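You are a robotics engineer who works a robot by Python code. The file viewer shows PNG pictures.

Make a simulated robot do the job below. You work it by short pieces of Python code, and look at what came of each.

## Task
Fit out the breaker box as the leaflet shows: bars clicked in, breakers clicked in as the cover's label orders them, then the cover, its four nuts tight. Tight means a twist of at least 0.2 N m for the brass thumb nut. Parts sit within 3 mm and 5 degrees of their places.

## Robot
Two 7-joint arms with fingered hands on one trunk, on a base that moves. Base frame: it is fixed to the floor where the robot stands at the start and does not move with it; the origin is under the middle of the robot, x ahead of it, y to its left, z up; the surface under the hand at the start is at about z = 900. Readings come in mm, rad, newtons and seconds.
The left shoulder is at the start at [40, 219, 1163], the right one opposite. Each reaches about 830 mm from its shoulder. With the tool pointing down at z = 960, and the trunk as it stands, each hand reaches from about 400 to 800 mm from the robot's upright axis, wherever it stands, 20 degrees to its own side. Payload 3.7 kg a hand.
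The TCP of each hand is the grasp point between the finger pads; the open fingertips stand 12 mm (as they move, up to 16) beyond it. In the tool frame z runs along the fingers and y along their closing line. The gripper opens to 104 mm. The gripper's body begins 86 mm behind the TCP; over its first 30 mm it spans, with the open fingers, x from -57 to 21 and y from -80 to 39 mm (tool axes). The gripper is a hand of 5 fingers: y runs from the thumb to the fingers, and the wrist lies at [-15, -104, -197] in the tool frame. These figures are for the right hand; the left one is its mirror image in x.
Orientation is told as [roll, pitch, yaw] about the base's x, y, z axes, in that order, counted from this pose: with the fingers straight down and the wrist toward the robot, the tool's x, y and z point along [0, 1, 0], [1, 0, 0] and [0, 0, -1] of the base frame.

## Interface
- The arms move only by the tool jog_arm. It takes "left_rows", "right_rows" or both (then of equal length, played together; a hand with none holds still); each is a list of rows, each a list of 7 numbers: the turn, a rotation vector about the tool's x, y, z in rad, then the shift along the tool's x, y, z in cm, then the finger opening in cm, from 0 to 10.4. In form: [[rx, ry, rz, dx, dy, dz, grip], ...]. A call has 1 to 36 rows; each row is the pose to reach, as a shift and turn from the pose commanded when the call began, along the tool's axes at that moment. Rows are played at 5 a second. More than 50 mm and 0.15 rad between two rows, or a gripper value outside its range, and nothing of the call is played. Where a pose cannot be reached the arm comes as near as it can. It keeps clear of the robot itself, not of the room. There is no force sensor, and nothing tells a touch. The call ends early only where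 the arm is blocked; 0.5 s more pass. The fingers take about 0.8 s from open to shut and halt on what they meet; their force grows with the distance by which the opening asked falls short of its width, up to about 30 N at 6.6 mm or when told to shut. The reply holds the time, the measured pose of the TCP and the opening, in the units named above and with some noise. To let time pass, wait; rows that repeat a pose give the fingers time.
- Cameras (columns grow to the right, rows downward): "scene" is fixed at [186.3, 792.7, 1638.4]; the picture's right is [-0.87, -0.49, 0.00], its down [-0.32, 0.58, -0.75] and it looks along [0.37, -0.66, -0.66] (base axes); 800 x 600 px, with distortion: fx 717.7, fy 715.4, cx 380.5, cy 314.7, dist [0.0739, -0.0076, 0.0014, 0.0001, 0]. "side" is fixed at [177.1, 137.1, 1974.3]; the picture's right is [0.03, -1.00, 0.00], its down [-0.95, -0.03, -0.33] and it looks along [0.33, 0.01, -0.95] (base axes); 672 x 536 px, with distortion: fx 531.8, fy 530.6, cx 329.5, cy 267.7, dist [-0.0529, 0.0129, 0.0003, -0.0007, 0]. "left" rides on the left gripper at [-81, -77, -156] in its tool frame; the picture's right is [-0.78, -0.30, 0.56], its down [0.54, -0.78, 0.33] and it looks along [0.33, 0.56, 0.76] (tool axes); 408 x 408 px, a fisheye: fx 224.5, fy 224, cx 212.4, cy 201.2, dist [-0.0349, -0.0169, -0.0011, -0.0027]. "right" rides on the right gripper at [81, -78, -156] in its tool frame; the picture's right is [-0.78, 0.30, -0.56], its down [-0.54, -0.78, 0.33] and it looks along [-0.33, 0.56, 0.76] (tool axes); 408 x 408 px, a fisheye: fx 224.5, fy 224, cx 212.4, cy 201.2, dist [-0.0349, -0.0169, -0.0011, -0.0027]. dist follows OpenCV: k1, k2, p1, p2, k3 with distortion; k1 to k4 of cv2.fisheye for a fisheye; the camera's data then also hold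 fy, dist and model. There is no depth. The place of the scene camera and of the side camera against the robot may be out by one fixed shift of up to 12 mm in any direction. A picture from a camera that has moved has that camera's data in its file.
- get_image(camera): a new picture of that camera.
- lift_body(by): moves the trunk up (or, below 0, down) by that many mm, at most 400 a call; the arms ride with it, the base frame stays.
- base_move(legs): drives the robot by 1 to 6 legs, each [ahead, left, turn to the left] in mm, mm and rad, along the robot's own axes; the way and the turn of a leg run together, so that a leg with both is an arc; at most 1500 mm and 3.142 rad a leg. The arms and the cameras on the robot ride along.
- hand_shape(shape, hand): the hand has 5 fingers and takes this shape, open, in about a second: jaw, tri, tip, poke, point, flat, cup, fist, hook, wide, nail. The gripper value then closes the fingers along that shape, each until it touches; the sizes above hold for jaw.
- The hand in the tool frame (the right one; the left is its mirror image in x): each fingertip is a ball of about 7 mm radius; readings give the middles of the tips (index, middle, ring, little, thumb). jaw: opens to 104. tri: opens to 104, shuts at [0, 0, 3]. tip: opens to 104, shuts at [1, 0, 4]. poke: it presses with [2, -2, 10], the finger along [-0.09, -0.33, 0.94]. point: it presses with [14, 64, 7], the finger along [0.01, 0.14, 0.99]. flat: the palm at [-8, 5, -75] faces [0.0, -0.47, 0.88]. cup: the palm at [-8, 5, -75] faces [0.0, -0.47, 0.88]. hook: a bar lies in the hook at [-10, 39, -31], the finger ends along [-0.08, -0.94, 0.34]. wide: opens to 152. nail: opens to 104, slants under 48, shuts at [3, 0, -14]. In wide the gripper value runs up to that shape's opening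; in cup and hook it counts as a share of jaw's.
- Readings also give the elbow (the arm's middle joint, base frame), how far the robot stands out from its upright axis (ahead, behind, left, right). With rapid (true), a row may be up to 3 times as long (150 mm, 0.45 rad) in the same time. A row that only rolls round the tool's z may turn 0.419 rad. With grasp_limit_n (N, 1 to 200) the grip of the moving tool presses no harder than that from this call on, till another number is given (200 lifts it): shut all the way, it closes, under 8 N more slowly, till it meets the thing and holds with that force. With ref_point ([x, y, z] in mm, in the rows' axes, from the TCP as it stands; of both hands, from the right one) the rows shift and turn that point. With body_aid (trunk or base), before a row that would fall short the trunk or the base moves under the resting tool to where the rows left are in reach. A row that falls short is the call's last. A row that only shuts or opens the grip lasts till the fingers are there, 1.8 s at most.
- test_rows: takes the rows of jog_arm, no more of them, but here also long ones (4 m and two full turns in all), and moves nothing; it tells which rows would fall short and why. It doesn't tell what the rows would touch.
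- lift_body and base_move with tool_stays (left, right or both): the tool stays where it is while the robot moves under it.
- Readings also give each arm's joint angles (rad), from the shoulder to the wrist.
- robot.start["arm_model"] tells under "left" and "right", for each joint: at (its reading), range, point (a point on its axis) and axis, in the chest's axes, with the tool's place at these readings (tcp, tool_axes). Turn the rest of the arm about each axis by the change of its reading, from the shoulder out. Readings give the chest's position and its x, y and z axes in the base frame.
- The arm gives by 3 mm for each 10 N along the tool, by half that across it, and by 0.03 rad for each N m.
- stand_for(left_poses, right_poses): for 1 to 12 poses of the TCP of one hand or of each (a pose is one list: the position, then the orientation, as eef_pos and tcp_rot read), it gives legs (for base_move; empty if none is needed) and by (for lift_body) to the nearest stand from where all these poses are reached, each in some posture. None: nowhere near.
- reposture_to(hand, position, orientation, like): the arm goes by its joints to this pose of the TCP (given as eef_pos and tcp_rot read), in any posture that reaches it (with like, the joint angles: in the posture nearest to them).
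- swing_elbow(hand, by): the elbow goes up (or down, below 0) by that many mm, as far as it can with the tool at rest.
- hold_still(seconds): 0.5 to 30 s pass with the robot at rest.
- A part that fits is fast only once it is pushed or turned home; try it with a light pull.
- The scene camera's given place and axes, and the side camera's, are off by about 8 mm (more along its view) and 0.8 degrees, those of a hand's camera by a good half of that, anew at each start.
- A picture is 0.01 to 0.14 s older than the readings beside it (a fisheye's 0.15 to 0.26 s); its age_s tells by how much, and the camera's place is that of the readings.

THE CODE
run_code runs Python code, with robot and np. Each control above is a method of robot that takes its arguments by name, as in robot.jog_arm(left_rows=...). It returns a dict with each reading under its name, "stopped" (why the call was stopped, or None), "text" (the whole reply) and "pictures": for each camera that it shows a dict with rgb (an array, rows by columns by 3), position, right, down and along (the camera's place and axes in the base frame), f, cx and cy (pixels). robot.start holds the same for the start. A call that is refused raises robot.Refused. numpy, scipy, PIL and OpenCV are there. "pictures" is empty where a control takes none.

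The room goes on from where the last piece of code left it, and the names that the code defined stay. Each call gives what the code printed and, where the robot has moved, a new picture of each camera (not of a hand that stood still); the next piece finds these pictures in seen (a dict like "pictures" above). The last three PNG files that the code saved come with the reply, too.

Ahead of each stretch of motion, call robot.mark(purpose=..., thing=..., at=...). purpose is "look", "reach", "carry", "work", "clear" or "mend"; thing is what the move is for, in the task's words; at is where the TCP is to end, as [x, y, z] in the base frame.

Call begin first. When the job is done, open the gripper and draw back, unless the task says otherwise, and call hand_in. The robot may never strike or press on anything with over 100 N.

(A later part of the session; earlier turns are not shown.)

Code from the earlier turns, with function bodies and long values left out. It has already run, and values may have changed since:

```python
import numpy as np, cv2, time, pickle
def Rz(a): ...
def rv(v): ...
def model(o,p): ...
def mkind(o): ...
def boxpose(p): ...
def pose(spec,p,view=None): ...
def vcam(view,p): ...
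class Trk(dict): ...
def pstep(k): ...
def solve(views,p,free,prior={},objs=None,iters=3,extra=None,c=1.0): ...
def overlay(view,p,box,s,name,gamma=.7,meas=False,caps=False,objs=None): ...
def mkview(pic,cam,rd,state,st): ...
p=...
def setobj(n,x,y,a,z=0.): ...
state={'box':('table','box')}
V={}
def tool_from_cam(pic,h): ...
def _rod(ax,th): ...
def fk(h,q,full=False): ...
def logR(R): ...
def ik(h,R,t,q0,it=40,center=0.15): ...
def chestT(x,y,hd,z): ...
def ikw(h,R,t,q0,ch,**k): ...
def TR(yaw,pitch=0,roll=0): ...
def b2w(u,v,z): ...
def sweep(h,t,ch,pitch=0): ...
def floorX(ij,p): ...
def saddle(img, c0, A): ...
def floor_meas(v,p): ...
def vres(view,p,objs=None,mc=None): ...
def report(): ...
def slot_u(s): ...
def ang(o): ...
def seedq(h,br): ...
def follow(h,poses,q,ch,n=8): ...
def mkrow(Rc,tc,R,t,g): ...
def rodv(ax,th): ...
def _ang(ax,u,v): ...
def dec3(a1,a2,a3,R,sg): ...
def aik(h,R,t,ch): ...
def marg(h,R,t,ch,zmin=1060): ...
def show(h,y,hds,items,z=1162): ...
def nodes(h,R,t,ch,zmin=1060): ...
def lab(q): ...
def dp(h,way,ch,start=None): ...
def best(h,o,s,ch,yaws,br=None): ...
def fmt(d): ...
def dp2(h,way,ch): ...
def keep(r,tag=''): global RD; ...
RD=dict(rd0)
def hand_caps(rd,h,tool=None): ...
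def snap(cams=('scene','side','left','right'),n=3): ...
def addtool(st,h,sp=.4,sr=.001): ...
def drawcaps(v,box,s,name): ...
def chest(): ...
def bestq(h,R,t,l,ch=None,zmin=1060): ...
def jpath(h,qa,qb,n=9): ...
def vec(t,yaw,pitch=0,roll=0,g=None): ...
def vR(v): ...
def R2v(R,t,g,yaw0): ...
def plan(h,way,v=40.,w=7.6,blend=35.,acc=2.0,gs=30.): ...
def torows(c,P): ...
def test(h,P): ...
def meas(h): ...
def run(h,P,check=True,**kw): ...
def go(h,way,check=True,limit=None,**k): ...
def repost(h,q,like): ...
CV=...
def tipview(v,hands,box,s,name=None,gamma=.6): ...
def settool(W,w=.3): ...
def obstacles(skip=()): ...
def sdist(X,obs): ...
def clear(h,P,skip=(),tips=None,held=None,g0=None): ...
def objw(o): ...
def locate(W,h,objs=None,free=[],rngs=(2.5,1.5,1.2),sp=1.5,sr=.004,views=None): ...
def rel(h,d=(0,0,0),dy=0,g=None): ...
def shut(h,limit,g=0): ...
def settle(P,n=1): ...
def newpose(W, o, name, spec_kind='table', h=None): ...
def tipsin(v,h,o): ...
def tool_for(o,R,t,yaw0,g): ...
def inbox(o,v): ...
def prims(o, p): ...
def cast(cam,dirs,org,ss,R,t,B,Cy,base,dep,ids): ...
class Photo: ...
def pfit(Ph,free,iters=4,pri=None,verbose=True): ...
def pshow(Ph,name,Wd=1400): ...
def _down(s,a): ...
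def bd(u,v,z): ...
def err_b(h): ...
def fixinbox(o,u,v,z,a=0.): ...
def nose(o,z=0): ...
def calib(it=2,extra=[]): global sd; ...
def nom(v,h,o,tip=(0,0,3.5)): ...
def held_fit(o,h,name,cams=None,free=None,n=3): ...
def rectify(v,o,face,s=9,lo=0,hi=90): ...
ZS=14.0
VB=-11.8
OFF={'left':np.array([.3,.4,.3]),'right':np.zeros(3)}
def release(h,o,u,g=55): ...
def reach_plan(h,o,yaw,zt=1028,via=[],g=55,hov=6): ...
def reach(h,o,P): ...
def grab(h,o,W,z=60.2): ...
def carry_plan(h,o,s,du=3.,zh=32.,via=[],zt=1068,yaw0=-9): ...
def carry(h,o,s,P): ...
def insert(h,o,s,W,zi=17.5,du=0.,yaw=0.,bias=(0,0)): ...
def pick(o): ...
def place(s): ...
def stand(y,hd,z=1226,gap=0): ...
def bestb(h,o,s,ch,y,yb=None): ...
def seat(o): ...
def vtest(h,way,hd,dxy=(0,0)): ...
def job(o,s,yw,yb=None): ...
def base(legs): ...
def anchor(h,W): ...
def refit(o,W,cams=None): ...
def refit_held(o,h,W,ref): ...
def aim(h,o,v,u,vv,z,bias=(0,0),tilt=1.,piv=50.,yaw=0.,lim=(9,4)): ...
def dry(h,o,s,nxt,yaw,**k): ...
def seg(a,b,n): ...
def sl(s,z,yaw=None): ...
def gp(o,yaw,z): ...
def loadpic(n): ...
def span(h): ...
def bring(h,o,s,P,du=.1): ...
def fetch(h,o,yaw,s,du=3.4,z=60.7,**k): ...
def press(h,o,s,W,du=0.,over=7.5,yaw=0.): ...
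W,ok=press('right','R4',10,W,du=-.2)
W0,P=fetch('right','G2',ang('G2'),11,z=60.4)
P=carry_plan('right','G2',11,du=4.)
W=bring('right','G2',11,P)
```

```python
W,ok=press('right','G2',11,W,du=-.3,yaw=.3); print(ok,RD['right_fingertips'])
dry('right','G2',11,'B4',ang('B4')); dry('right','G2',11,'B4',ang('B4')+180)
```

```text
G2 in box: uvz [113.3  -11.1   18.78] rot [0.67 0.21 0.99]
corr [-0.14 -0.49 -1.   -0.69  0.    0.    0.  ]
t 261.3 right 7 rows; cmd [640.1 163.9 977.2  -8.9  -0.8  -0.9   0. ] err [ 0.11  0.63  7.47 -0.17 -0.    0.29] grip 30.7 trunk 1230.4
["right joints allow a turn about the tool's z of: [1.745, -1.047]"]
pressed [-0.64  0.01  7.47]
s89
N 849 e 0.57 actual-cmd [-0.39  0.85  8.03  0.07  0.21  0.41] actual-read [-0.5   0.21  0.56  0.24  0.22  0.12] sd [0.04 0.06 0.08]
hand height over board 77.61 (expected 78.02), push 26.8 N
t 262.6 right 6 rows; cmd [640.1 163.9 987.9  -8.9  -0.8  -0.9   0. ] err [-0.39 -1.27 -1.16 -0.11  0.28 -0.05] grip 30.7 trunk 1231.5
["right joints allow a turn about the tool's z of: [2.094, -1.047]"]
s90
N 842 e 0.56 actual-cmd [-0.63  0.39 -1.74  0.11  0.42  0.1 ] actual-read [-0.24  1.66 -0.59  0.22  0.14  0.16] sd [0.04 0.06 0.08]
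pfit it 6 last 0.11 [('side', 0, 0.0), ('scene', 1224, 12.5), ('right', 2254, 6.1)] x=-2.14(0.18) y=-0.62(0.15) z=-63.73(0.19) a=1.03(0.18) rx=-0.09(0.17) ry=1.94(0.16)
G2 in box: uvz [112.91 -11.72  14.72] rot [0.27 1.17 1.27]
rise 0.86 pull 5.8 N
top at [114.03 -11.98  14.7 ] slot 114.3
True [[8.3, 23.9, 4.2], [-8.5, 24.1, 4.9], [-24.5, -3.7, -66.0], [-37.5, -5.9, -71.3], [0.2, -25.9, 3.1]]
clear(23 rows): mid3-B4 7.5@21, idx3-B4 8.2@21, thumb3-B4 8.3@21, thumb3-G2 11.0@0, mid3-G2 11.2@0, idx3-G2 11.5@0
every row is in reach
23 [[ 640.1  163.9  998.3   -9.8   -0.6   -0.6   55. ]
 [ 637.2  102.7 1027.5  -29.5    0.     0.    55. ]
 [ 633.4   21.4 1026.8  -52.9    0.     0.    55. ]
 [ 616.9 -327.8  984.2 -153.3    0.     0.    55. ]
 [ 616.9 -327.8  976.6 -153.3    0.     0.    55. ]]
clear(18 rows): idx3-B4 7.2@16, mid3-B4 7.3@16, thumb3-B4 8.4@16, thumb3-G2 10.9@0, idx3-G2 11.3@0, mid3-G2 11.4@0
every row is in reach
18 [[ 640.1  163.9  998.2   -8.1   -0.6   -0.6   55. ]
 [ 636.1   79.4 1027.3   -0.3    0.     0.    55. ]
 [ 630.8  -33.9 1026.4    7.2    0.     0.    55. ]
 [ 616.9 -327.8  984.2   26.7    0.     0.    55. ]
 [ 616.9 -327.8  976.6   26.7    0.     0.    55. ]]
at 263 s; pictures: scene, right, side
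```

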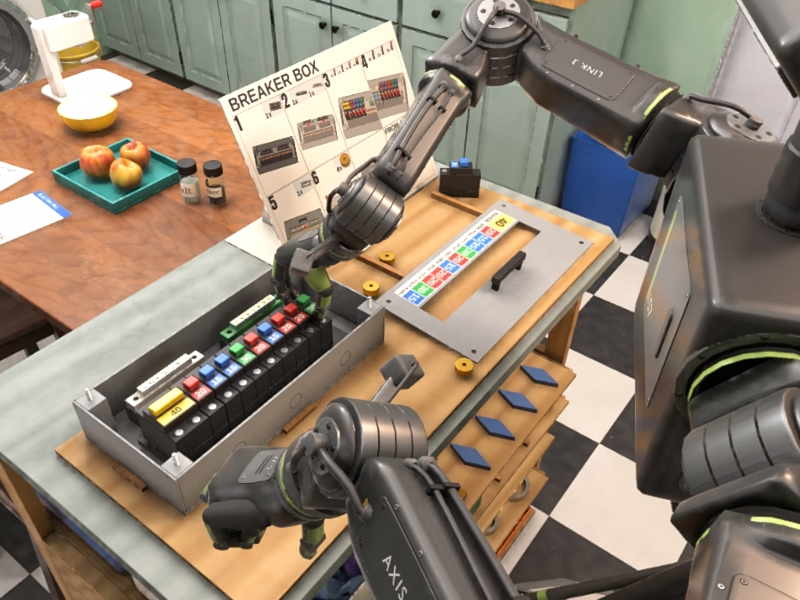

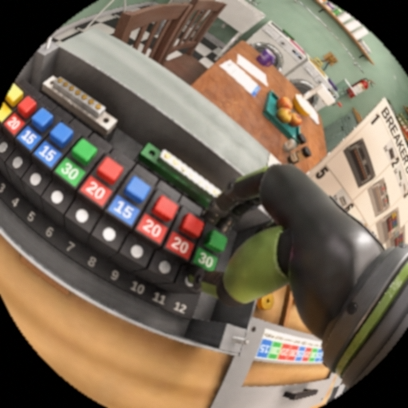

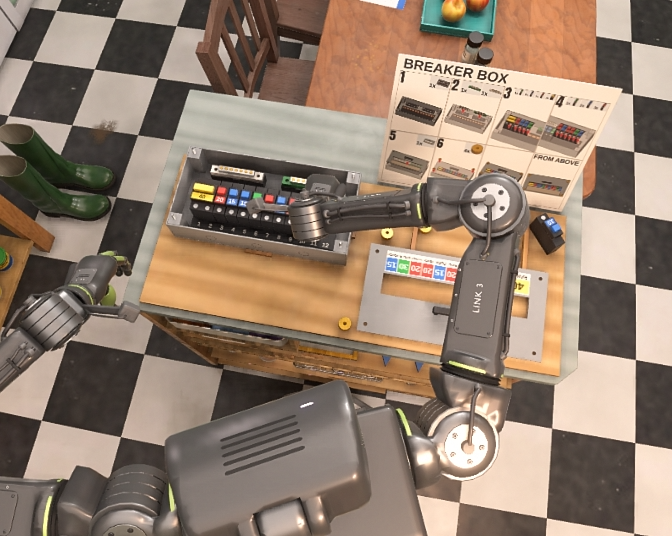

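```python
release('right','G2',slot_u(11)); seat('G2'); p['G2F.z']=14.3
W0,P=fetch('right','B4',ang('B4'),12,z=60.4,du=4)
refit('R4',W0,('scene','side')); refit('G2',W0,('scene','side'));
```

```text
t 263.3 right 1 rows; cmd [640.1 163.9 986.9  -8.9  -0.8  -0.9  55. ] err [-0.09  0.23  0.74  0.18  0.11  0.06] grip 41.9 trunk 1230.0
["right joints allow a turn about the tool's z of: [1.745, -1.047]"]
t 268.8 right 23 rows; cmd [ 616.9 -327.8  976.6 -153.3    0.     0.    55. ] err [-1.2  -1.49 -0.75  0.03 -0.11 -0.17] grip 56.0 trunk 1233.4
["right joints allow a turn about the tool's z of: [0.524, -4.538]"]
[[7.6, 34.8, 4.6], [-9.5, 34.8, 4.7], [-25.1, -7.0, -55.3], [-35.5, -7.8, -61.9], [0.3, -35.9, 2.6]] [1.766, 1.056, -2.197, 0.934, 1.67, -1.862, 2.714] [419.9, -259.0, 1255.1]
s91
N 131 e 0.63 actual-cmd [ 1.87 -2.24  0.5   0.08 -0.09 -0.34] actual-read [ 3.07 -0.75  1.24  0.06  0.02 -0.17] sd [0.27 0.12 0.36]
nominal (array([-2.28,  0.62, 66.  ]), np.float64(0.08386200797138918))
t 269.5 right 3 rows; cmd [ 616.2 -325.6  971.  -153.4    0.     0.    55. ] err [ 0.55 -1.61  0.35  0.11 -0.11 -0.17] grip 55.8 trunk 1233.4
["right joints allow a turn about the tool's z of: [0.698, -4.538]"]
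t 271.0 right 1 rows; cmd [ 616.2 -325.6  971.  -153.4    0.     0.     0. ] err [ 0.55 -1.61  0.35  0.11 -0.17 -0.17] grip 32.0 trunk 1233.4
["right joints allow a turn about the tool's z of: [0.698, -4.538]"]
[[8.0, 24.9, 4.9], [-9.2, 24.3, 3.6], [-24.6, -6.7, -59.5], [-36.5, -7.2, -65.6], [0.2, -26.3, 3.0]]
tip span 50.900000000000006
t 272.0 right 4 rows; cmd [ 616.2 -325.6  983.  -153.4    0.     0.     0. ] err [-0.65  0.49 -1.25  0.11 -0.11 -0.17] grip 31.2 trunk 1233.4
["right joints allow a turn about the tool's z of: [0.698, -4.712]"]
[[9.3, 22.9, 4.1], [-9.2, 24.3, 3.6], [-25.1, -4.7, -64.4], [-37.0, -6.0, -70.1], [0.2, -26.3, 3.0]]
s92
N 39 e 0.63 actual-cmd [ 0.49  0.31 -0.96  0.01 -0.06 -0.26] actual-read [ 1.14 -0.17  0.29 -0.1   0.06 -0.09] sd [0.79 1.19 0.91]
pfit it 6 last 0.06 [('scene', 1297, 20.8), ('side', 550, 12.6), ('right', 3150, 8.2)] x=-2.15(0.09) y=-0.83(0.12) z=-64.24(0.10) a=0.41(0.13) rx=-0.70(0.14) ry=0.43(0.13)
above board 10.191920361655207
clear(25 rows): HELD-G2 5.2@23, HELD-box 10.2@23, idx3-G2 10.9@23
every row is in reach
pfit it 3 last 0.03 [('scene', 1604, 10.6), ('side', 935, 11.2)] x=88.71(0.16) y=-11.12(0.11) z=14.43(0.08) a=0.26(0.11) rx=0.52(0.11) ry=0.27(0.15)
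pfit it 5 last 0.04 [('scene', 1577, 10.4), ('side', 982, 9.6)] x=114.50(0.10) y=-11.25(0.11) z=14.58(0.08) a=0.31(0.09) rx=0.50(0.10) ry=-0.07(0.11)
at 272 s; pictures: scene, right, side, a.png
```

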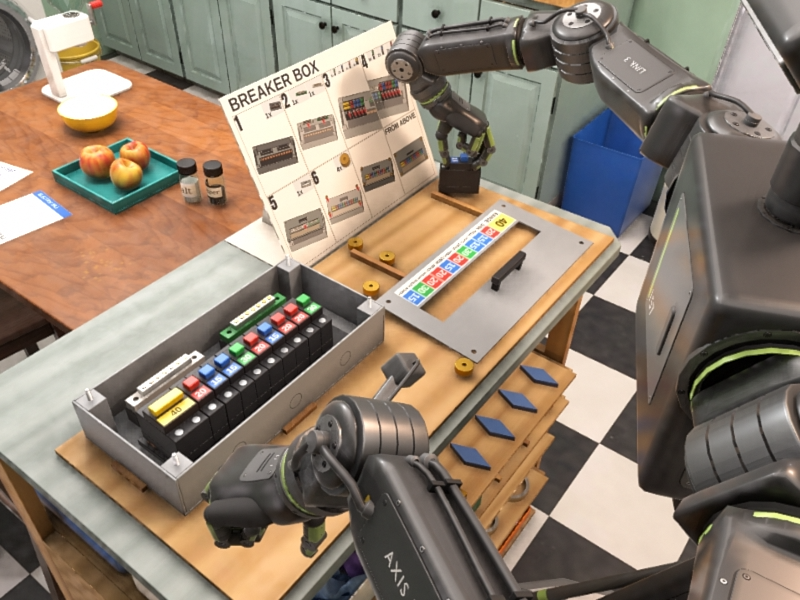

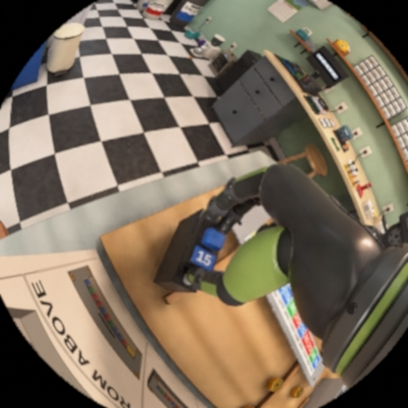

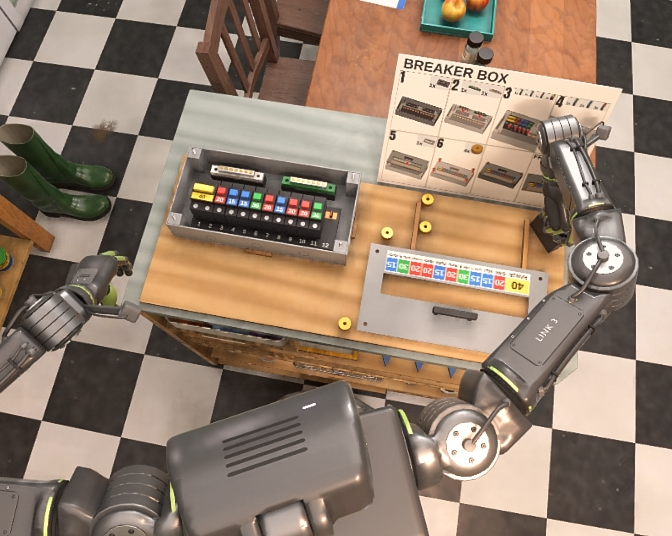

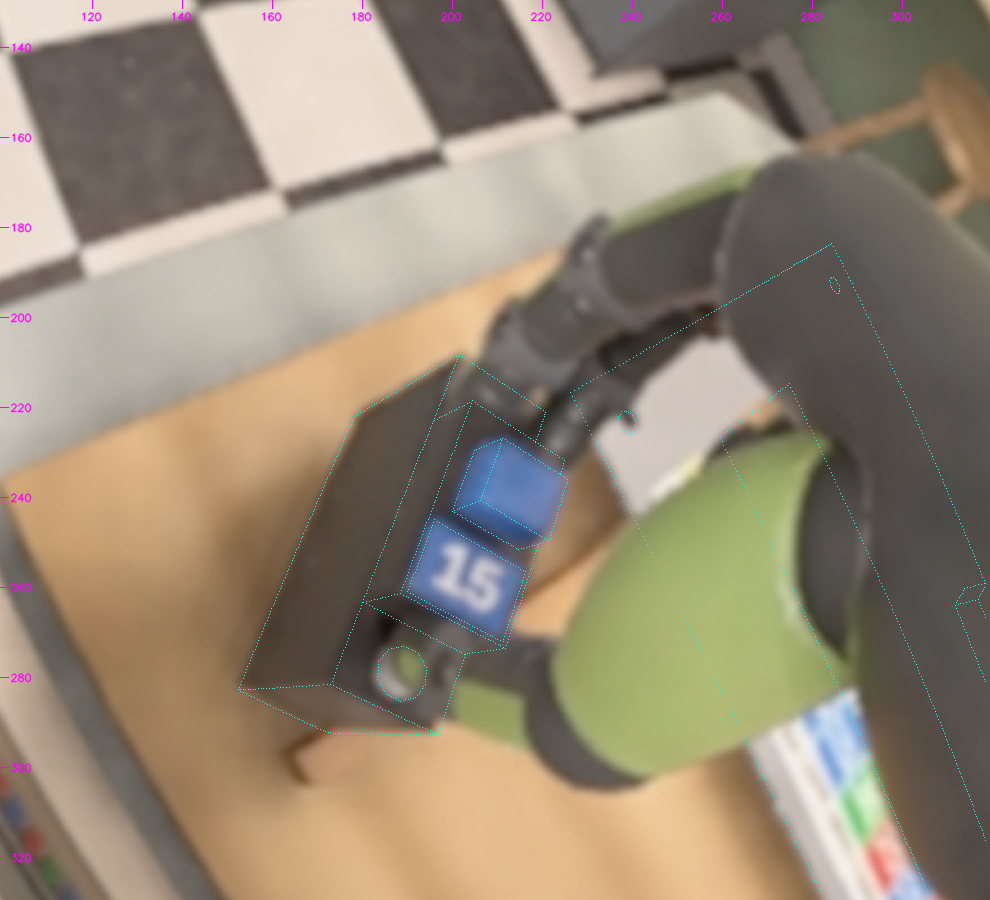

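```python
W=bring('right','B4',12,settle(P,1))
```

```text
t 277.9 right 26 rows; cmd [ 633.1  133.5 1003.6   -9.5   -0.7   -0.4    0. ] err [ 0.1   0.29 -2.11  0.03  0.13 -0.03] grip 30.9 trunk 1231.9
["right joints allow a turn about the tool's z of: [1.745, -1.047]"]
[[9.3, 22.9, 4.1], [-9.2, 24.3, 3.6], [-25.6, -4.3, -64.9], [-37.0, -6.0, -70.1], [0.2, -26.3, 3.0]] [1.93, 0.565, -2.133, 1.936, 1.058, -1.283, 1.904] [479.5, -127.8, 1318.0]
s93
N 746 e 0.59 actual-cmd [-0.76  1.62 -1.52  0.27  0.22 -0.04] actual-read [-0.87  1.33  0.59  0.25  0.09 -0.  ] sd [0.06 0.07 0.09]
pfit it 6 last 0.14 [('scene', 1617, 10.7), ('side', 0, 0.0), ('right', 3112, 7.1)] x=-1.85(0.16) y=-0.03(0.15) z=-62.85(0.17) a=0.24(0.14) rx=0.21(0.15) ry=-0.65(0.16)
B4 in box: uvz [142.74 -13.46  31.58] rot [ 0.69 -1.12  0.1 ]
B4 in box: uvz [142.74 -13.46  31.58] rot [ 0.69 -1.12  0.1 ]
slot 139.7
corr [ 2.66  1.28 -3.16 -0.11  0.7   1.11  0.  ]
t 279.4 right 7 rows; cmd [635.8 134.8 989.5  -9.6  -0.    0.7   0. ] err [-1.16 -1.29 -0.85  0.14  0.12 -0.06] grip 30.9 trunk 1231.9
["right joints allow a turn about the tool's z of: [1.745, -1.047]"]
[ 1.46 -0.94 -0.85]
s94
N 818 e 0.55 actual-cmd [-0.95 -0.01 -0.02  0.44  0.3   0.03] actual-read [0.21 1.29 0.83 0.3  0.18 0.08] sd [0.04 0.06 0.08]
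pfit it 6 last 0.19 [('side', 0, 0.0), ('scene', 1345, 9.9), ('right', 2643, 7.0)] x=-2.42(0.15) y=0.84(0.14) z=-63.53(0.12) a=0.44(0.17) rx=0.72(0.14) ry=0.04(0.13)
B4 in box: uvz [140.82 -10.94  18.28] rot [0.44 0.75 0.36]
[[9.3, 22.9, 4.1], [-9.2, 24.3, 3.6], [-25.6, -4.3, -64.9], [-37.0, -6.0, -70.1], [0.2, -26.3, 3.0]]
at 279 s; pictures: scene, right, side, a.png, b.png
```

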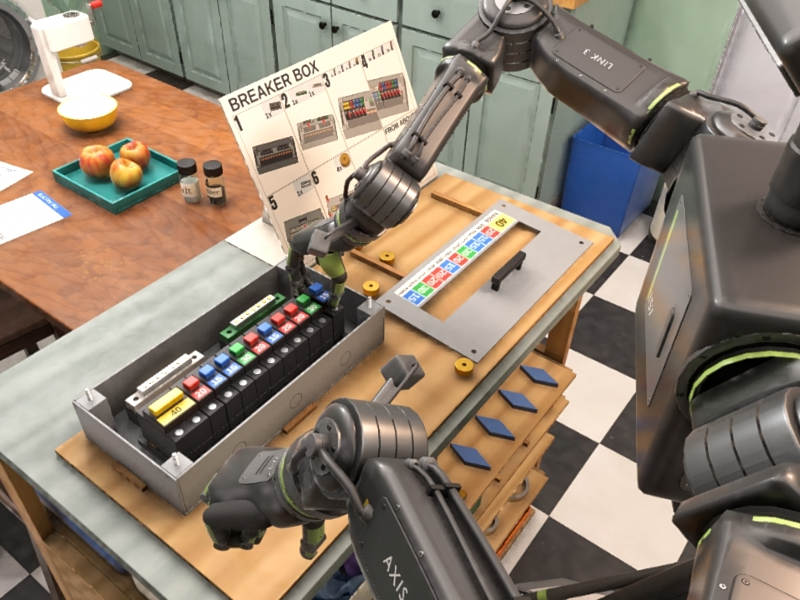

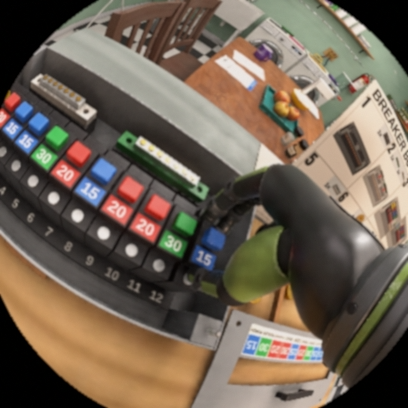

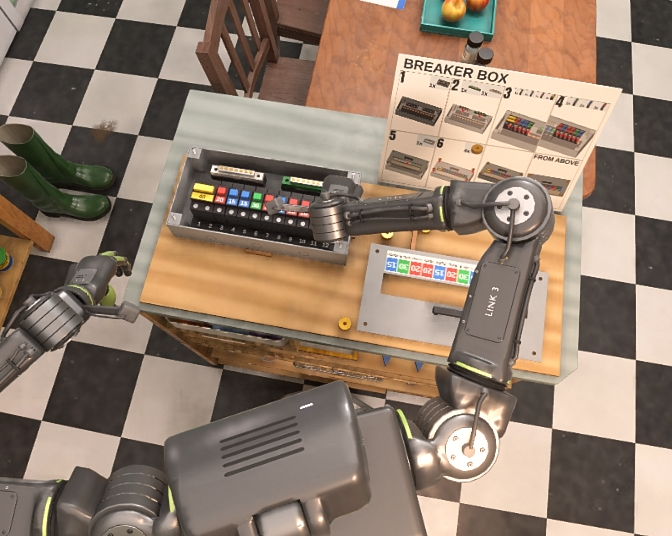

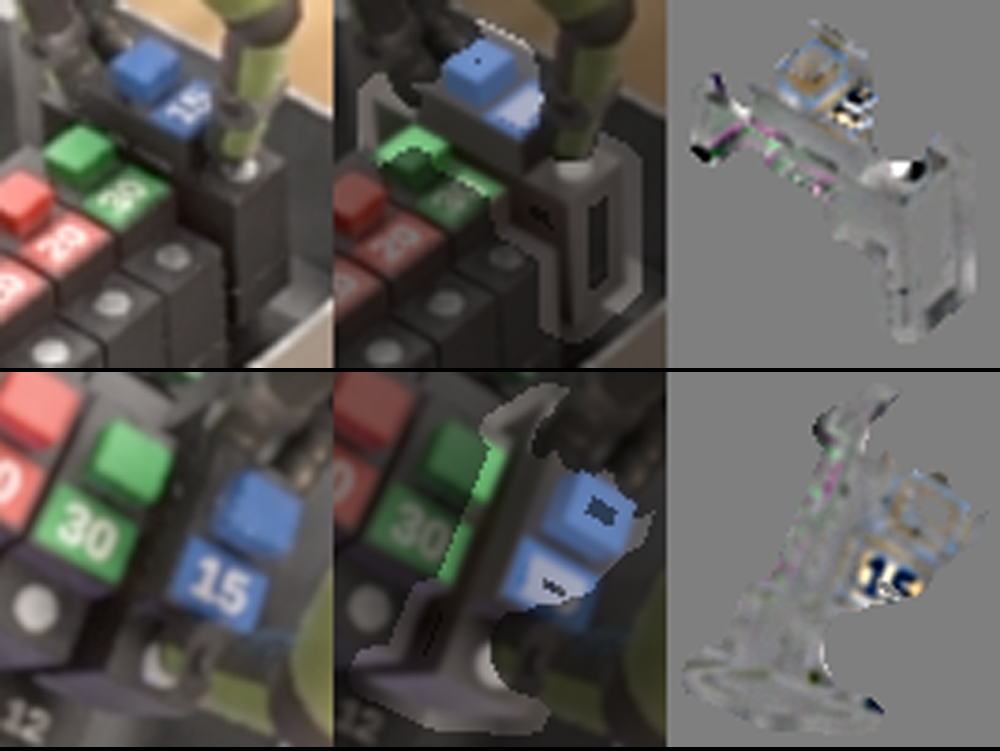

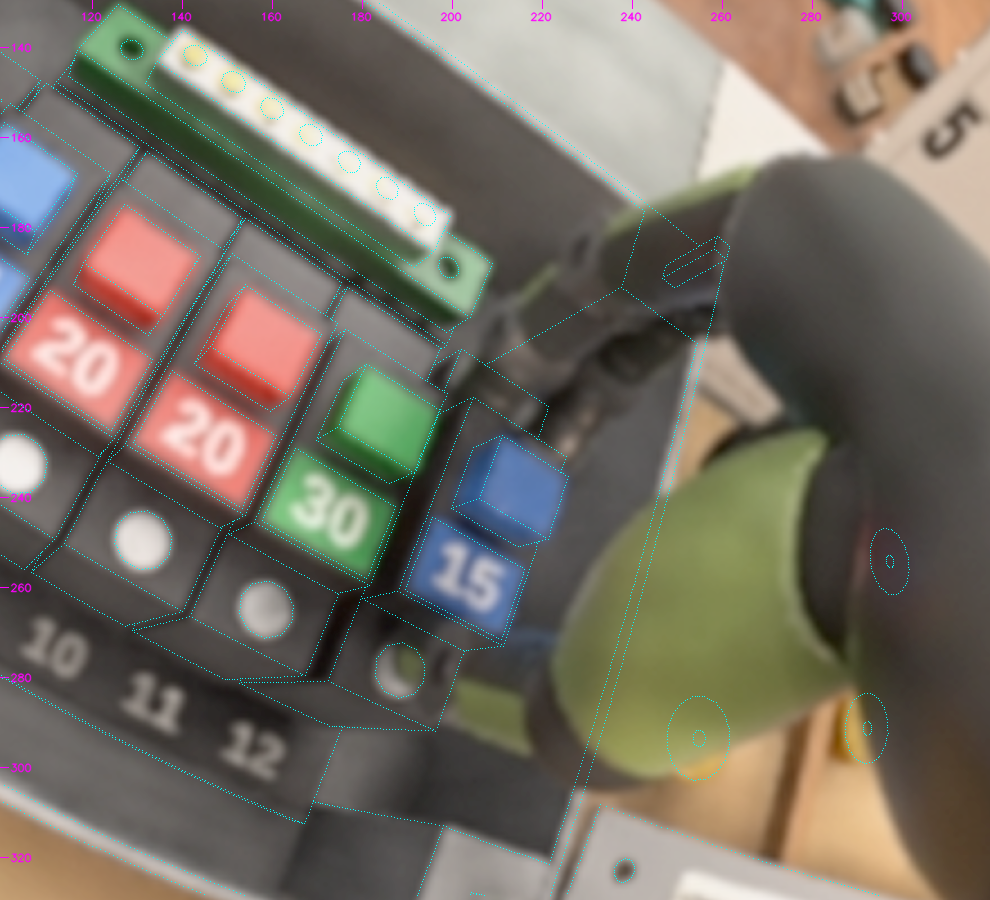

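```python
W,ok=press('right','B4',12,W,du=-.5); print(ok,RD['right_fingertips'])
print({k:round(v,3) for k,v in p.items() if k.startswith('cover') or k.startswith('c') and '.' not in k}); print(state['cover']); print(model('cover',p)[0])
```

```text
B4 in box: uvz [140.82 -10.94  18.28] rot [0.44 0.75 0.36]
corr [-0.09  2.39 -0.99 -0.36  0.    0.    0.  ]
t 280.9 right 7 rows; cmd [635.7 137.2 977.7 -10.   -0.    0.7   0. ] err [-0.07  0.12  7.43 -0.02 -0.23 -0.06] grip 31.0 trunk 1231.7
["right joints allow a turn about the tool's z of: [1.745, -1.047]"]
pressed [-0.11 -0.09  7.43]
s95
N 828 e 0.53 actual-cmd [-0.51  0.08  7.48  0.17 -0.02  0.16] actual-read [-0.44 -0.04  0.05  0.19  0.21  0.22] sd [0.04 0.06 0.08]
hand height over board 77.50 (expected 77.53), push 24.9 N
t 282.2 right 6 rows; cmd [635.7 137.2 987.8 -10.   -0.    0.7   0. ] err [-0.57 -0.88 -1.65  0.04  0.29 -0.23] grip 31.1 trunk 1232.5
["right joints allow a turn about the tool's z of: [1.745, -1.047]"]
s96
N 813 e 0.54 actual-cmd [-0.4  -0.06 -1.82  0.22  0.34 -0.21] actual-read [ 0.17  0.82 -0.17  0.18  0.05  0.02] sd [0.04 0.06 0.08]
pfit it 6 last 0.13 [('side', 0, 0.0), ('scene', 1211, 11.4), ('right', 2396, 6.7)] x=-2.80(0.23) y=-0.63(0.14) z=-63.42(0.18) a=1.15(0.25) rx=0.09(0.15) ry=0.58(0.21)
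B4 in box: uvz [138.32 -12.34  14.89] rot [-0.24  1.06  0.49]
rise 0.78 pull 6.1 N
top at [139.34 -12.11  14.88] slot 139.7
True [[9.3, 22.9, 4.1], [-9.2, 23.9, 3.5], [-25.6, -4.3, -64.9], [-37.0, -6.0, -70.1], [0.2, -26.3, 3.0]]
{'cl': np.float64(303.985), 'cv': np.float64(9.989), 'cw': np.float64(16.56), 'ch': 1.0, 'cover.x': np.float64(469.682), 'cover.y': np.float64(-122.919), 'cover.a': np.float64(1.414), 'cover.z': np.float64(8.424), 'cover.rx': np.float64(-0.08), 'cover.ry': np.float64(0.002)}
('table', 'cover')
[(np.float64(-189.7765396191948), np.float64(189.7765396191948), np.float64(-94.84067263365297), np.float64(-41.625970444039886), 0, 2.0), (np.float64(-189.7765396191948), np.float64(189.7765396191948), np.float64(10.782201130985486), np.float64(94.84067263365297), 0, 2.0), (np.float64(-189.7765396191948), np.float64(-153.17527374616333), np.float64(-94.84067263365297), np.float64(94.84067263365297), 0, 2.0), (np.float64(153.17527374616333), np.float64(189.7765396191948), np.float64(-94.84067263365297), np.float64(94.84067263365297), 0, 2.0), (np.float64(-44.814999002623026), np.float64(44.814999002623026), np.float64(23.943661261741084), np.float64(36.85127757992048), np.float64(20.937193546372505), np.float64(31.311321103621435)), (np.float64(-44.814999002623026), np.float64(-36.814999002623026), np.float64(23.943661261741084), np.float64(36.85127757992048), 2.0, np.float64(20.937193546372505)), (np.float64(36.814999002623026), np.float64(44.814999002623026), np.float64(23.943661261741084), np.float64(36.85127757992048), 2.0, np.float64(20.937193546372505))]
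at 282 s; pictures: scene, side
```

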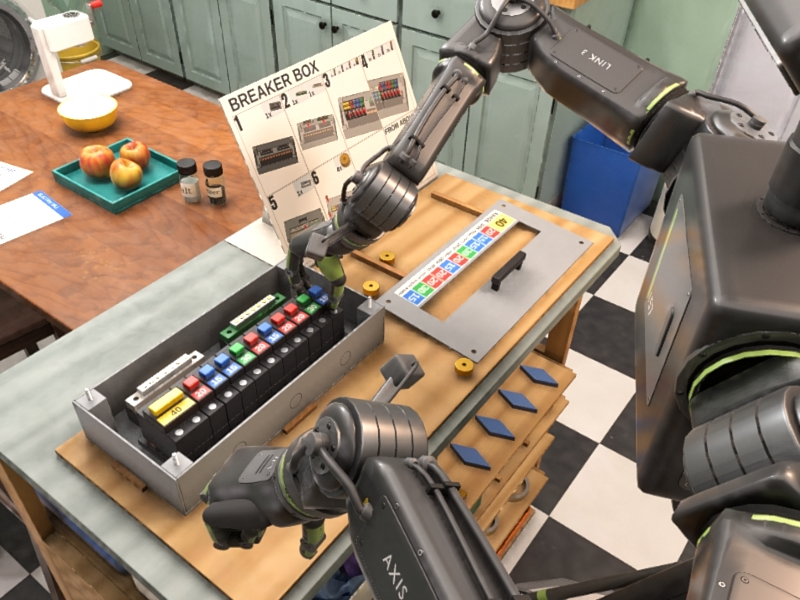

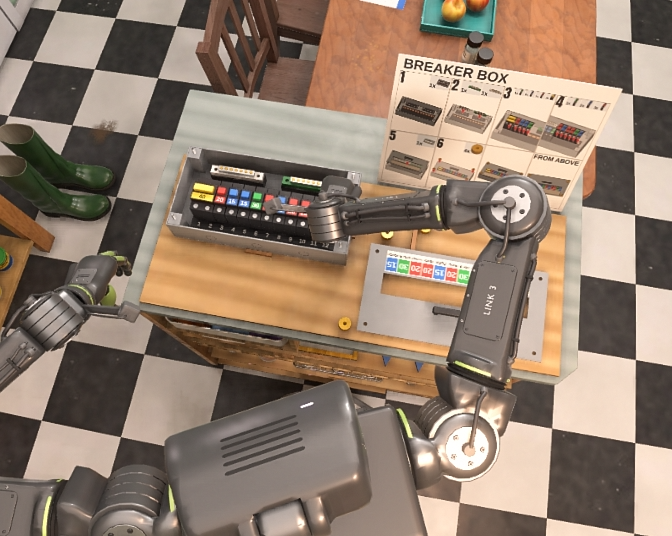

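```python
s=open('/workdir/runs/start0/lib2.py').read(); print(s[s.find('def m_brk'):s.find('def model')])
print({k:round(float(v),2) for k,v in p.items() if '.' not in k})
overlay(V['s80right'],p,(220,290,320,400),9,'a.png',objs=['cover'])
overlay(V['s91scene'],p,(470,235,545,305),12,'b.png',objs=['cover'])
overlay(V['s64right'],p,(20,50,120,110),10,'c.png',objs=['cover'])
```

```text
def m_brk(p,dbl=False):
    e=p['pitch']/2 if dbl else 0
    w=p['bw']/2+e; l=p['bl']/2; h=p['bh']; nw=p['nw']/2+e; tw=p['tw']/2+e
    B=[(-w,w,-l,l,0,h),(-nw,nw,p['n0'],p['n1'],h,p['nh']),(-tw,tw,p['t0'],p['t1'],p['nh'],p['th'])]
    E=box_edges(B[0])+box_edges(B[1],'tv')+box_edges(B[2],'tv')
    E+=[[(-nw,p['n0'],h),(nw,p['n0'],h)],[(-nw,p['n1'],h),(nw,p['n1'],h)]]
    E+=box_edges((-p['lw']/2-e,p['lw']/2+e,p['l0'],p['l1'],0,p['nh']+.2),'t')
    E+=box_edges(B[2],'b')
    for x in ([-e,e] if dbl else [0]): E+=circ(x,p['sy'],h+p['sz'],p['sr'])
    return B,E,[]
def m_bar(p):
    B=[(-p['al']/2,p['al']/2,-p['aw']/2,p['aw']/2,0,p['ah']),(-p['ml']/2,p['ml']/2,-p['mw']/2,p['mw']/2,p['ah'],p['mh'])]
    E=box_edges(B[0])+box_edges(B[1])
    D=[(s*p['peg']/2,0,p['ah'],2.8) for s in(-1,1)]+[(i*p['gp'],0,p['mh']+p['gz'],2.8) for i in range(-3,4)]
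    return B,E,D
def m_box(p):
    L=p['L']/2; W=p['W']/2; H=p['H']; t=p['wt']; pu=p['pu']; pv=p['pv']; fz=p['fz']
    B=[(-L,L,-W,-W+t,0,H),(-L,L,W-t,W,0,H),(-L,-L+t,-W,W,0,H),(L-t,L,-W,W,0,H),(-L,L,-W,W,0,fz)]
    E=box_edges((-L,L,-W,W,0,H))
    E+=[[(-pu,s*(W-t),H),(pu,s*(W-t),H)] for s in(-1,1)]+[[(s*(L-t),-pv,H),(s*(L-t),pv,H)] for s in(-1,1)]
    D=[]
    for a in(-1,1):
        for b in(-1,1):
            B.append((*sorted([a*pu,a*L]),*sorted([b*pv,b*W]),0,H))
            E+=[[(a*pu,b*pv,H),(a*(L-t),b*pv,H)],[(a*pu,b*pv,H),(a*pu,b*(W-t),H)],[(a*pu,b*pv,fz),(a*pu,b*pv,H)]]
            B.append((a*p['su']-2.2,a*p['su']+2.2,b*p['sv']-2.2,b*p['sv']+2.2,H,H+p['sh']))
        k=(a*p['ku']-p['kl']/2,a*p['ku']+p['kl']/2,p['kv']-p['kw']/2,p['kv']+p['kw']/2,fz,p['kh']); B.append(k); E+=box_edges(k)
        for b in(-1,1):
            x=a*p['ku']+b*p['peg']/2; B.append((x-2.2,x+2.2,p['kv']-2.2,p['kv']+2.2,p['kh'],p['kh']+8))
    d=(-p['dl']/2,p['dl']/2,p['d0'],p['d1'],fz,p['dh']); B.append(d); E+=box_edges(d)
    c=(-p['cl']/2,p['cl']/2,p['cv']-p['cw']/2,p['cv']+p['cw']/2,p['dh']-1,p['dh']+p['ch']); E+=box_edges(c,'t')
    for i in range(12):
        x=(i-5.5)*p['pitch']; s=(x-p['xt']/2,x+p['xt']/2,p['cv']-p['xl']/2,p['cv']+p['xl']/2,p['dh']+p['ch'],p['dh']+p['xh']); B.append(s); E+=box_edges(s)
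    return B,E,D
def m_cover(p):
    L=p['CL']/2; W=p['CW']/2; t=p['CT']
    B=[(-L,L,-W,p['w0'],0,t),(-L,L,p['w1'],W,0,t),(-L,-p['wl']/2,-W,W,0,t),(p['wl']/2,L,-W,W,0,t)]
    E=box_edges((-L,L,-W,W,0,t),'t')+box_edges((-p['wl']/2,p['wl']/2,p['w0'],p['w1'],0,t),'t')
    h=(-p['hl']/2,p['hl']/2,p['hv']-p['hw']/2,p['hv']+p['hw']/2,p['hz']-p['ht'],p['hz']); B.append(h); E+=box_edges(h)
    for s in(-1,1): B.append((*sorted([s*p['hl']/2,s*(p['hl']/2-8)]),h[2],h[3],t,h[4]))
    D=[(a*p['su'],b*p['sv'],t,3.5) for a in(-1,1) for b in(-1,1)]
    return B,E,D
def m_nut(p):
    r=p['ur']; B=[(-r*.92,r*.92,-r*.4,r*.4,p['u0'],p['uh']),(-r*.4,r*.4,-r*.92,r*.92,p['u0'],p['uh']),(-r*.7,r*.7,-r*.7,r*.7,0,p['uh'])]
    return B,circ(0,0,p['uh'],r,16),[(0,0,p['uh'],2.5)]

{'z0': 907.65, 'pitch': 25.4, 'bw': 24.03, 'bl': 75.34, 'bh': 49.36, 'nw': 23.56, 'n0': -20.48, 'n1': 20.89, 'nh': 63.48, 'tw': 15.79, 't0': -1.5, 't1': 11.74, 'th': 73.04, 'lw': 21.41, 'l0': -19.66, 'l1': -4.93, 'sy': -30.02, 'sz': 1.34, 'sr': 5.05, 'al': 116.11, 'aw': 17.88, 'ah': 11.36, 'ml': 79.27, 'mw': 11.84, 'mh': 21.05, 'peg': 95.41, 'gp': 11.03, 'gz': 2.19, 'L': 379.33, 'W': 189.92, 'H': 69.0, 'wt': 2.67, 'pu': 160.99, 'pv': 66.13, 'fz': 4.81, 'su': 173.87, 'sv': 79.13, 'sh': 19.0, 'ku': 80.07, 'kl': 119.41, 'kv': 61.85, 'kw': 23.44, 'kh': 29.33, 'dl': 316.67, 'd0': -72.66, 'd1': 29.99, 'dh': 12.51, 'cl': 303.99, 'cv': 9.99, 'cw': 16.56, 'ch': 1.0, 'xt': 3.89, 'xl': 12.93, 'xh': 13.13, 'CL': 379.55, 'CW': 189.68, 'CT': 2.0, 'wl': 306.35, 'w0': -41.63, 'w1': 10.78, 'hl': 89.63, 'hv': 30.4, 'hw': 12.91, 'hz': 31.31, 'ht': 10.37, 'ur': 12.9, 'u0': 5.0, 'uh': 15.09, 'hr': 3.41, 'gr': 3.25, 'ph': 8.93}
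at 282 s; pictures: a.png, b.png, c.png
```

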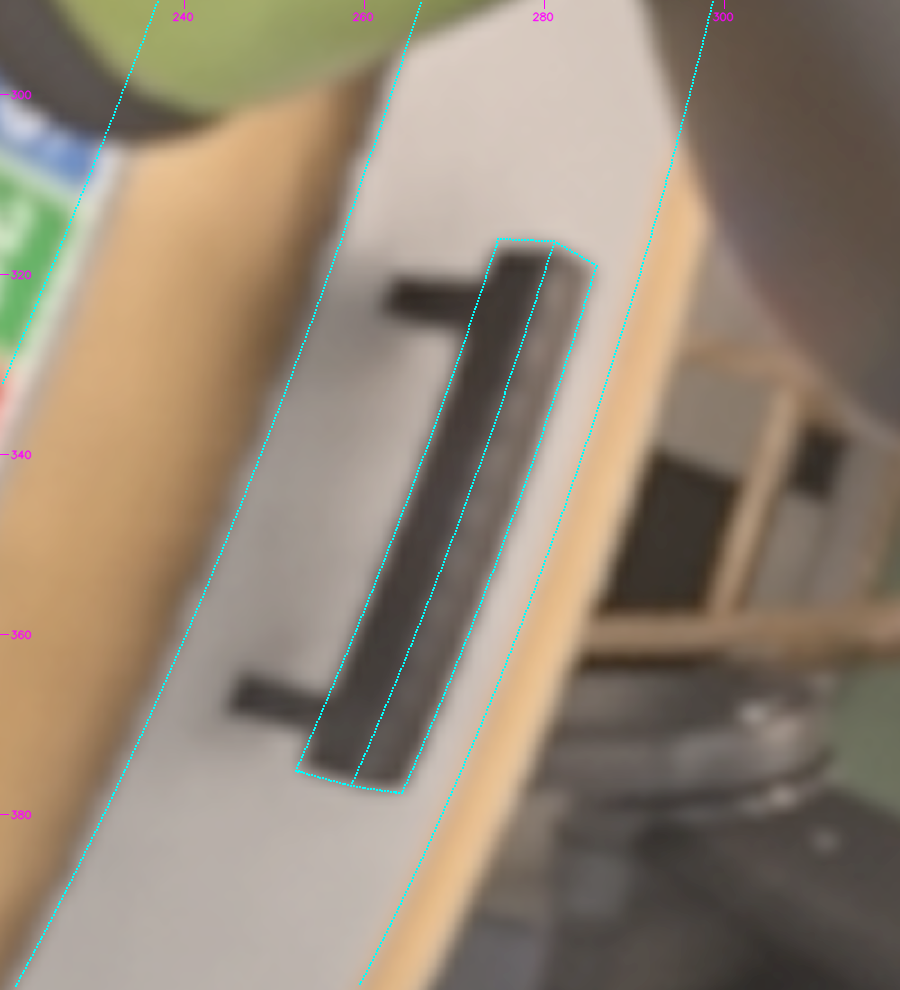

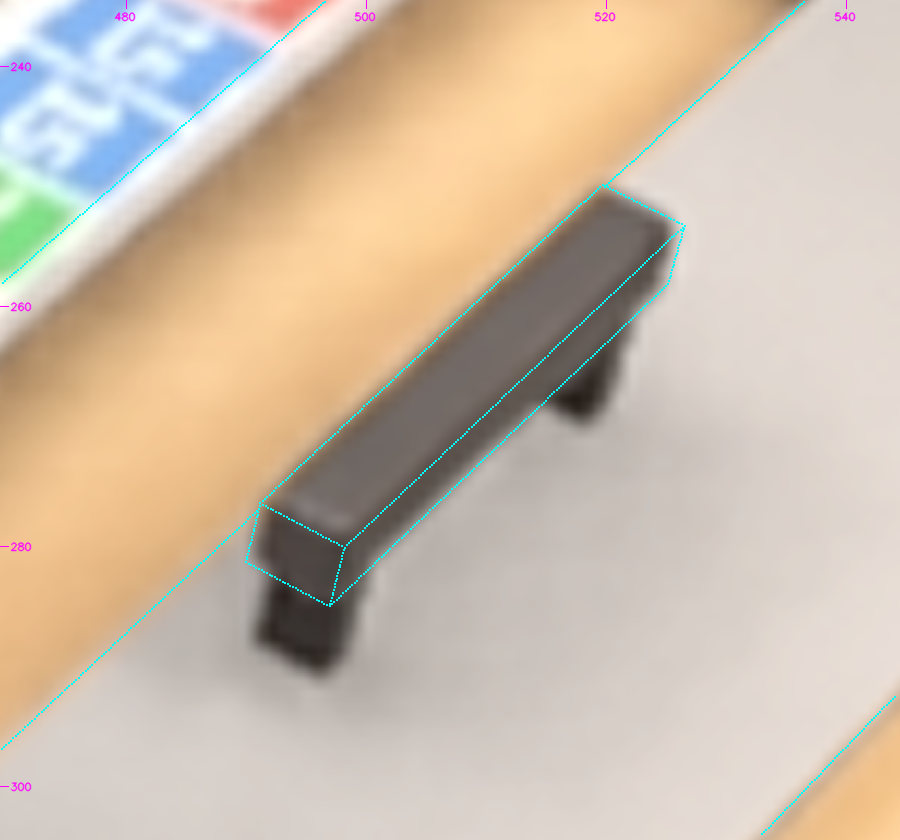

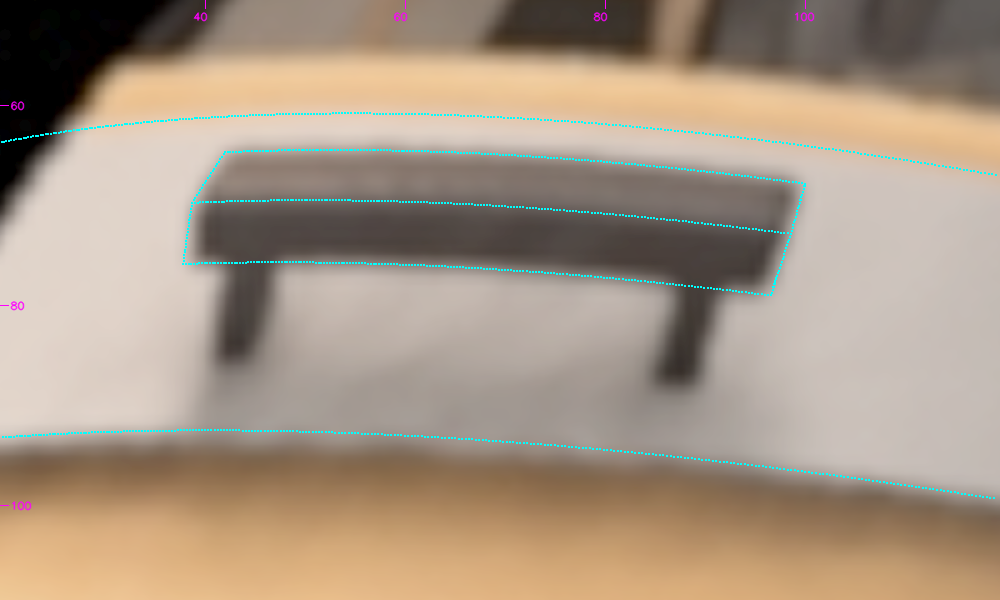

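```python
cs=vcam(V['s96scene'],p); cd=vcam(V['s96side'],p)
ca=np.array(RD['chest axes']).T; cp=np.array(RD['chest position'])
for z in(1300,1350,1400): print(z,[(ca.T@(cd.onz(np.array(u,float),z)-cp)).round() for u in((170,437),(350,382))])
# trunk front edge seen by the scene camera: plane through left front vertical edge
for u in((638,490),(655,300),(690,142)):
    r=cs.ray(np.array(u,float)); o=ca.T@(cs.pos-cp); d=ca.T@r
    print(u,[(o+d*(yy-o[1])/d[1]).round() for yy in(-130,0,130)])
def set_hand(o,h,name,g,rx=0.,a=0.):
    R=Rz(np.radians(a))@rv([np.radians(rx),0,0]); t=np.array([0,0,-3.5])-R@np.array(g,float)
    p.update({name+'.x':t[0],name+'.y':t[1],name+'.z':t[2],name+'.a':np.radians(a),name+'.rx':np.radians(rx),name+'.ry':0.}); return ('hand',name,h)
GC=[0,p['hv'],25.3]
stC=state['cover']; RC,tC=pose(stC,p)
state['cover']=set_hand('cover','right','coverH0',GC,rx=2.)
qg=tool_for('cover',RC,tC,171,45); qp=tool_for('cover',boxpose(p)[0],b2w(0,0,69),-9,0); state['cover']=stC
print(qg.round(1),qp.round(1))
ch=(ca,cp)
for q in(qg,qp): print(marg('right',vR(q),q[:3],ch))
```

```text
1300 [array([120., 139.,  68.]), array([136., -94.,  68.])]
1350 [array([116., 125., 118.]), array([131., -91., 118.])]
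1400 [array([112., 111., 168.]), array([125., -88., 168.])]
(638, 490) [array([  15., -130., -498.]), array([  54.,    0., -334.]), array([  94.,  130., -169.])]
(655, 300) [array([  79., -130., -139.]), array([107.,   0., -39.]), array([134., 130.,  61.])]
(690, 142) [array([  98., -130.,   65.]), array([122.,   0., 128.]), array([146., 130., 191.])]
[ 437.4 -117.7  942.3  171.     6.6    0.1   45. ] [ 699.   270.4 1005.4   -9.1    2.    -0.     0. ]
[0.44 0.44]
[0.59 0.59]
at 282 s; pictures: none, as the robot has not moved
```

```python
def cover_check(P,h='right'):
    ca=np.array(RD['chest axes']).T; cp=np.array(RD['chest position']); oh='left' if h=='right' else 'right'; Cp=hand_caps(RD,oh)[:22]
    E=np.array([(u,v,0) for u in np.linspace(-190,190,11) for v in(-95,95)]+[(u,v,0) for u in(-190,190) for v in np.linspace(-95,95,5)])
    obs=[o for o in obstacles() if o[0]=='leaflet']; a=b=c=1e9
    for q in P:
        R,t=pose(state['cover'],p,dict(tool={h:(vR(q),q[:3])},st='x')); X=E@R.T+t; Y=(X-cp)@ca
        k=np.abs(Y[:,1])<200
        if k.any(): a=min(a,Y[k,0].min()-140)
        b=min(b,sdist(X,obs)[0].min())
        for u,w,r in Cp:
            for s in np.linspace(0,1,4): c=min(c,np.linalg.norm(X-(u+(w-u)*s),axis=1).min()-abs(r))
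    print('trunk %.0f leaflet %.0f other arm %.0f'%(a,b,c))
def cover_plan(zh=93.5,zc=122.):
    c=CV['right']; qh=tool_for('cover',boxpose(p)[0],b2w(0,0,zh),-9,0); qh[:3]-=OFF['right']; zt=qh[2]+zc-zh
    q1=vec([c[0]+8,c[1]+4,zt-15],c[3]-1,qh[4],qh[5]); q2=vec([540,-10,zt],118,qh[4],qh[5]); q3=vec([625,150,zt],45,qh[4],qh[5]); q4=qh.copy(); q4[2]=zt-4
    return settle(plan('right',[q1,q2,q3,q4,qh],v=24,w=6,blend=[30,80,80,14],acc=3),2)
cvb=CV['right'].copy(); st_b=state['B4']
CV['right']=rel('right',(0,0,-1),g=55); fixinbox('B4',slot_u(12),VB,ZS); c=CV['right']
qa=qg.copy(); qa[:3]+=vR(qg)@[0,0,-12]-OFF['right']; qb=qa.copy(); qb[:3]+=vR(qg)@[0,0,-40]
PA=settle(plan('right',[vec([c[0],c[1],1030],c[3]+3,0,0,55),vec([520,-10,1020],100,3,0,48),qb,qa],blend=[24,60,24],w=8.2),1)
clear('right',PA); print(test('right',PA),len(PA))
CV['right']=qg.copy(); CV['right'][6]=0; state['cover']=('hand','coverH0','right')
PC=cover_plan(); clear('right',PC,held='cover',tips=[[9,10,4],[-9,10,4],[-25,-5,-65],[-37,-5,-70],[0,-11,3]]); cover_check(PC); print(len(PC)); print(PC[::3].round(0))
state['cover']=stC; CV['right']=cvb; state['B4']=st_b
print(test('right',np.vstack([PA[::2],[qg],PC[::2],[qp]])))
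```

```text
clear(27 rows): idx3-B4 10.2@0, mid3-B4 11.3@0, thumb3-B4 11.6@0
every row is in reach 27
clear(40 rows): HELD-board 5.8@0, HELD-Y 8.0@37, HELD-B4 8.6@37, HELD-R4 11.2@37, HELD-B1 11.7@37, HELD-R1 11.8@37, HELD-B3 12.2@37, HELD-n1 12.8@1, HELD-box 13.4@37
trunk 74 leaflet 22 other arm 105
40
[[ 438. -118.  947.  171.    6.    0.    0.]
 [ 442. -115. 1005.  170.    4.    0.    0.]
 [ 467.  -90. 1047.  158.    2.   -0.    0.]
 [ 499.  -55. 1052.  141.    2.   -0.    0.]
 [ 528.  -19. 1055.  123.    2.   -0.    0.]
 [ 553.   19. 1057.  105.    2.   -0.    0.]
 [ 575.   57. 1058.   88.    2.   -0.    0.]
 [ 596.   95. 1058.   70.    2.   -0.    0.]
 [ 617.  134. 1058.   52.    2.   -0.    0.]
 [ 640.  173. 1057.   35.    2.   -0.    0.]
 [ 663.  213. 1056.   17.    2.   -0.    0.]
 [ 687.  252. 1055.   -1.    2.   -0.    0.]
 [ 698.  270. 1033.   -9.    2.   -0.    0.]
 [ 698.  270. 1030.   -9.    2.   -0.    0.]]
every row is in reach
at 282 s; pictures: scene, side
```

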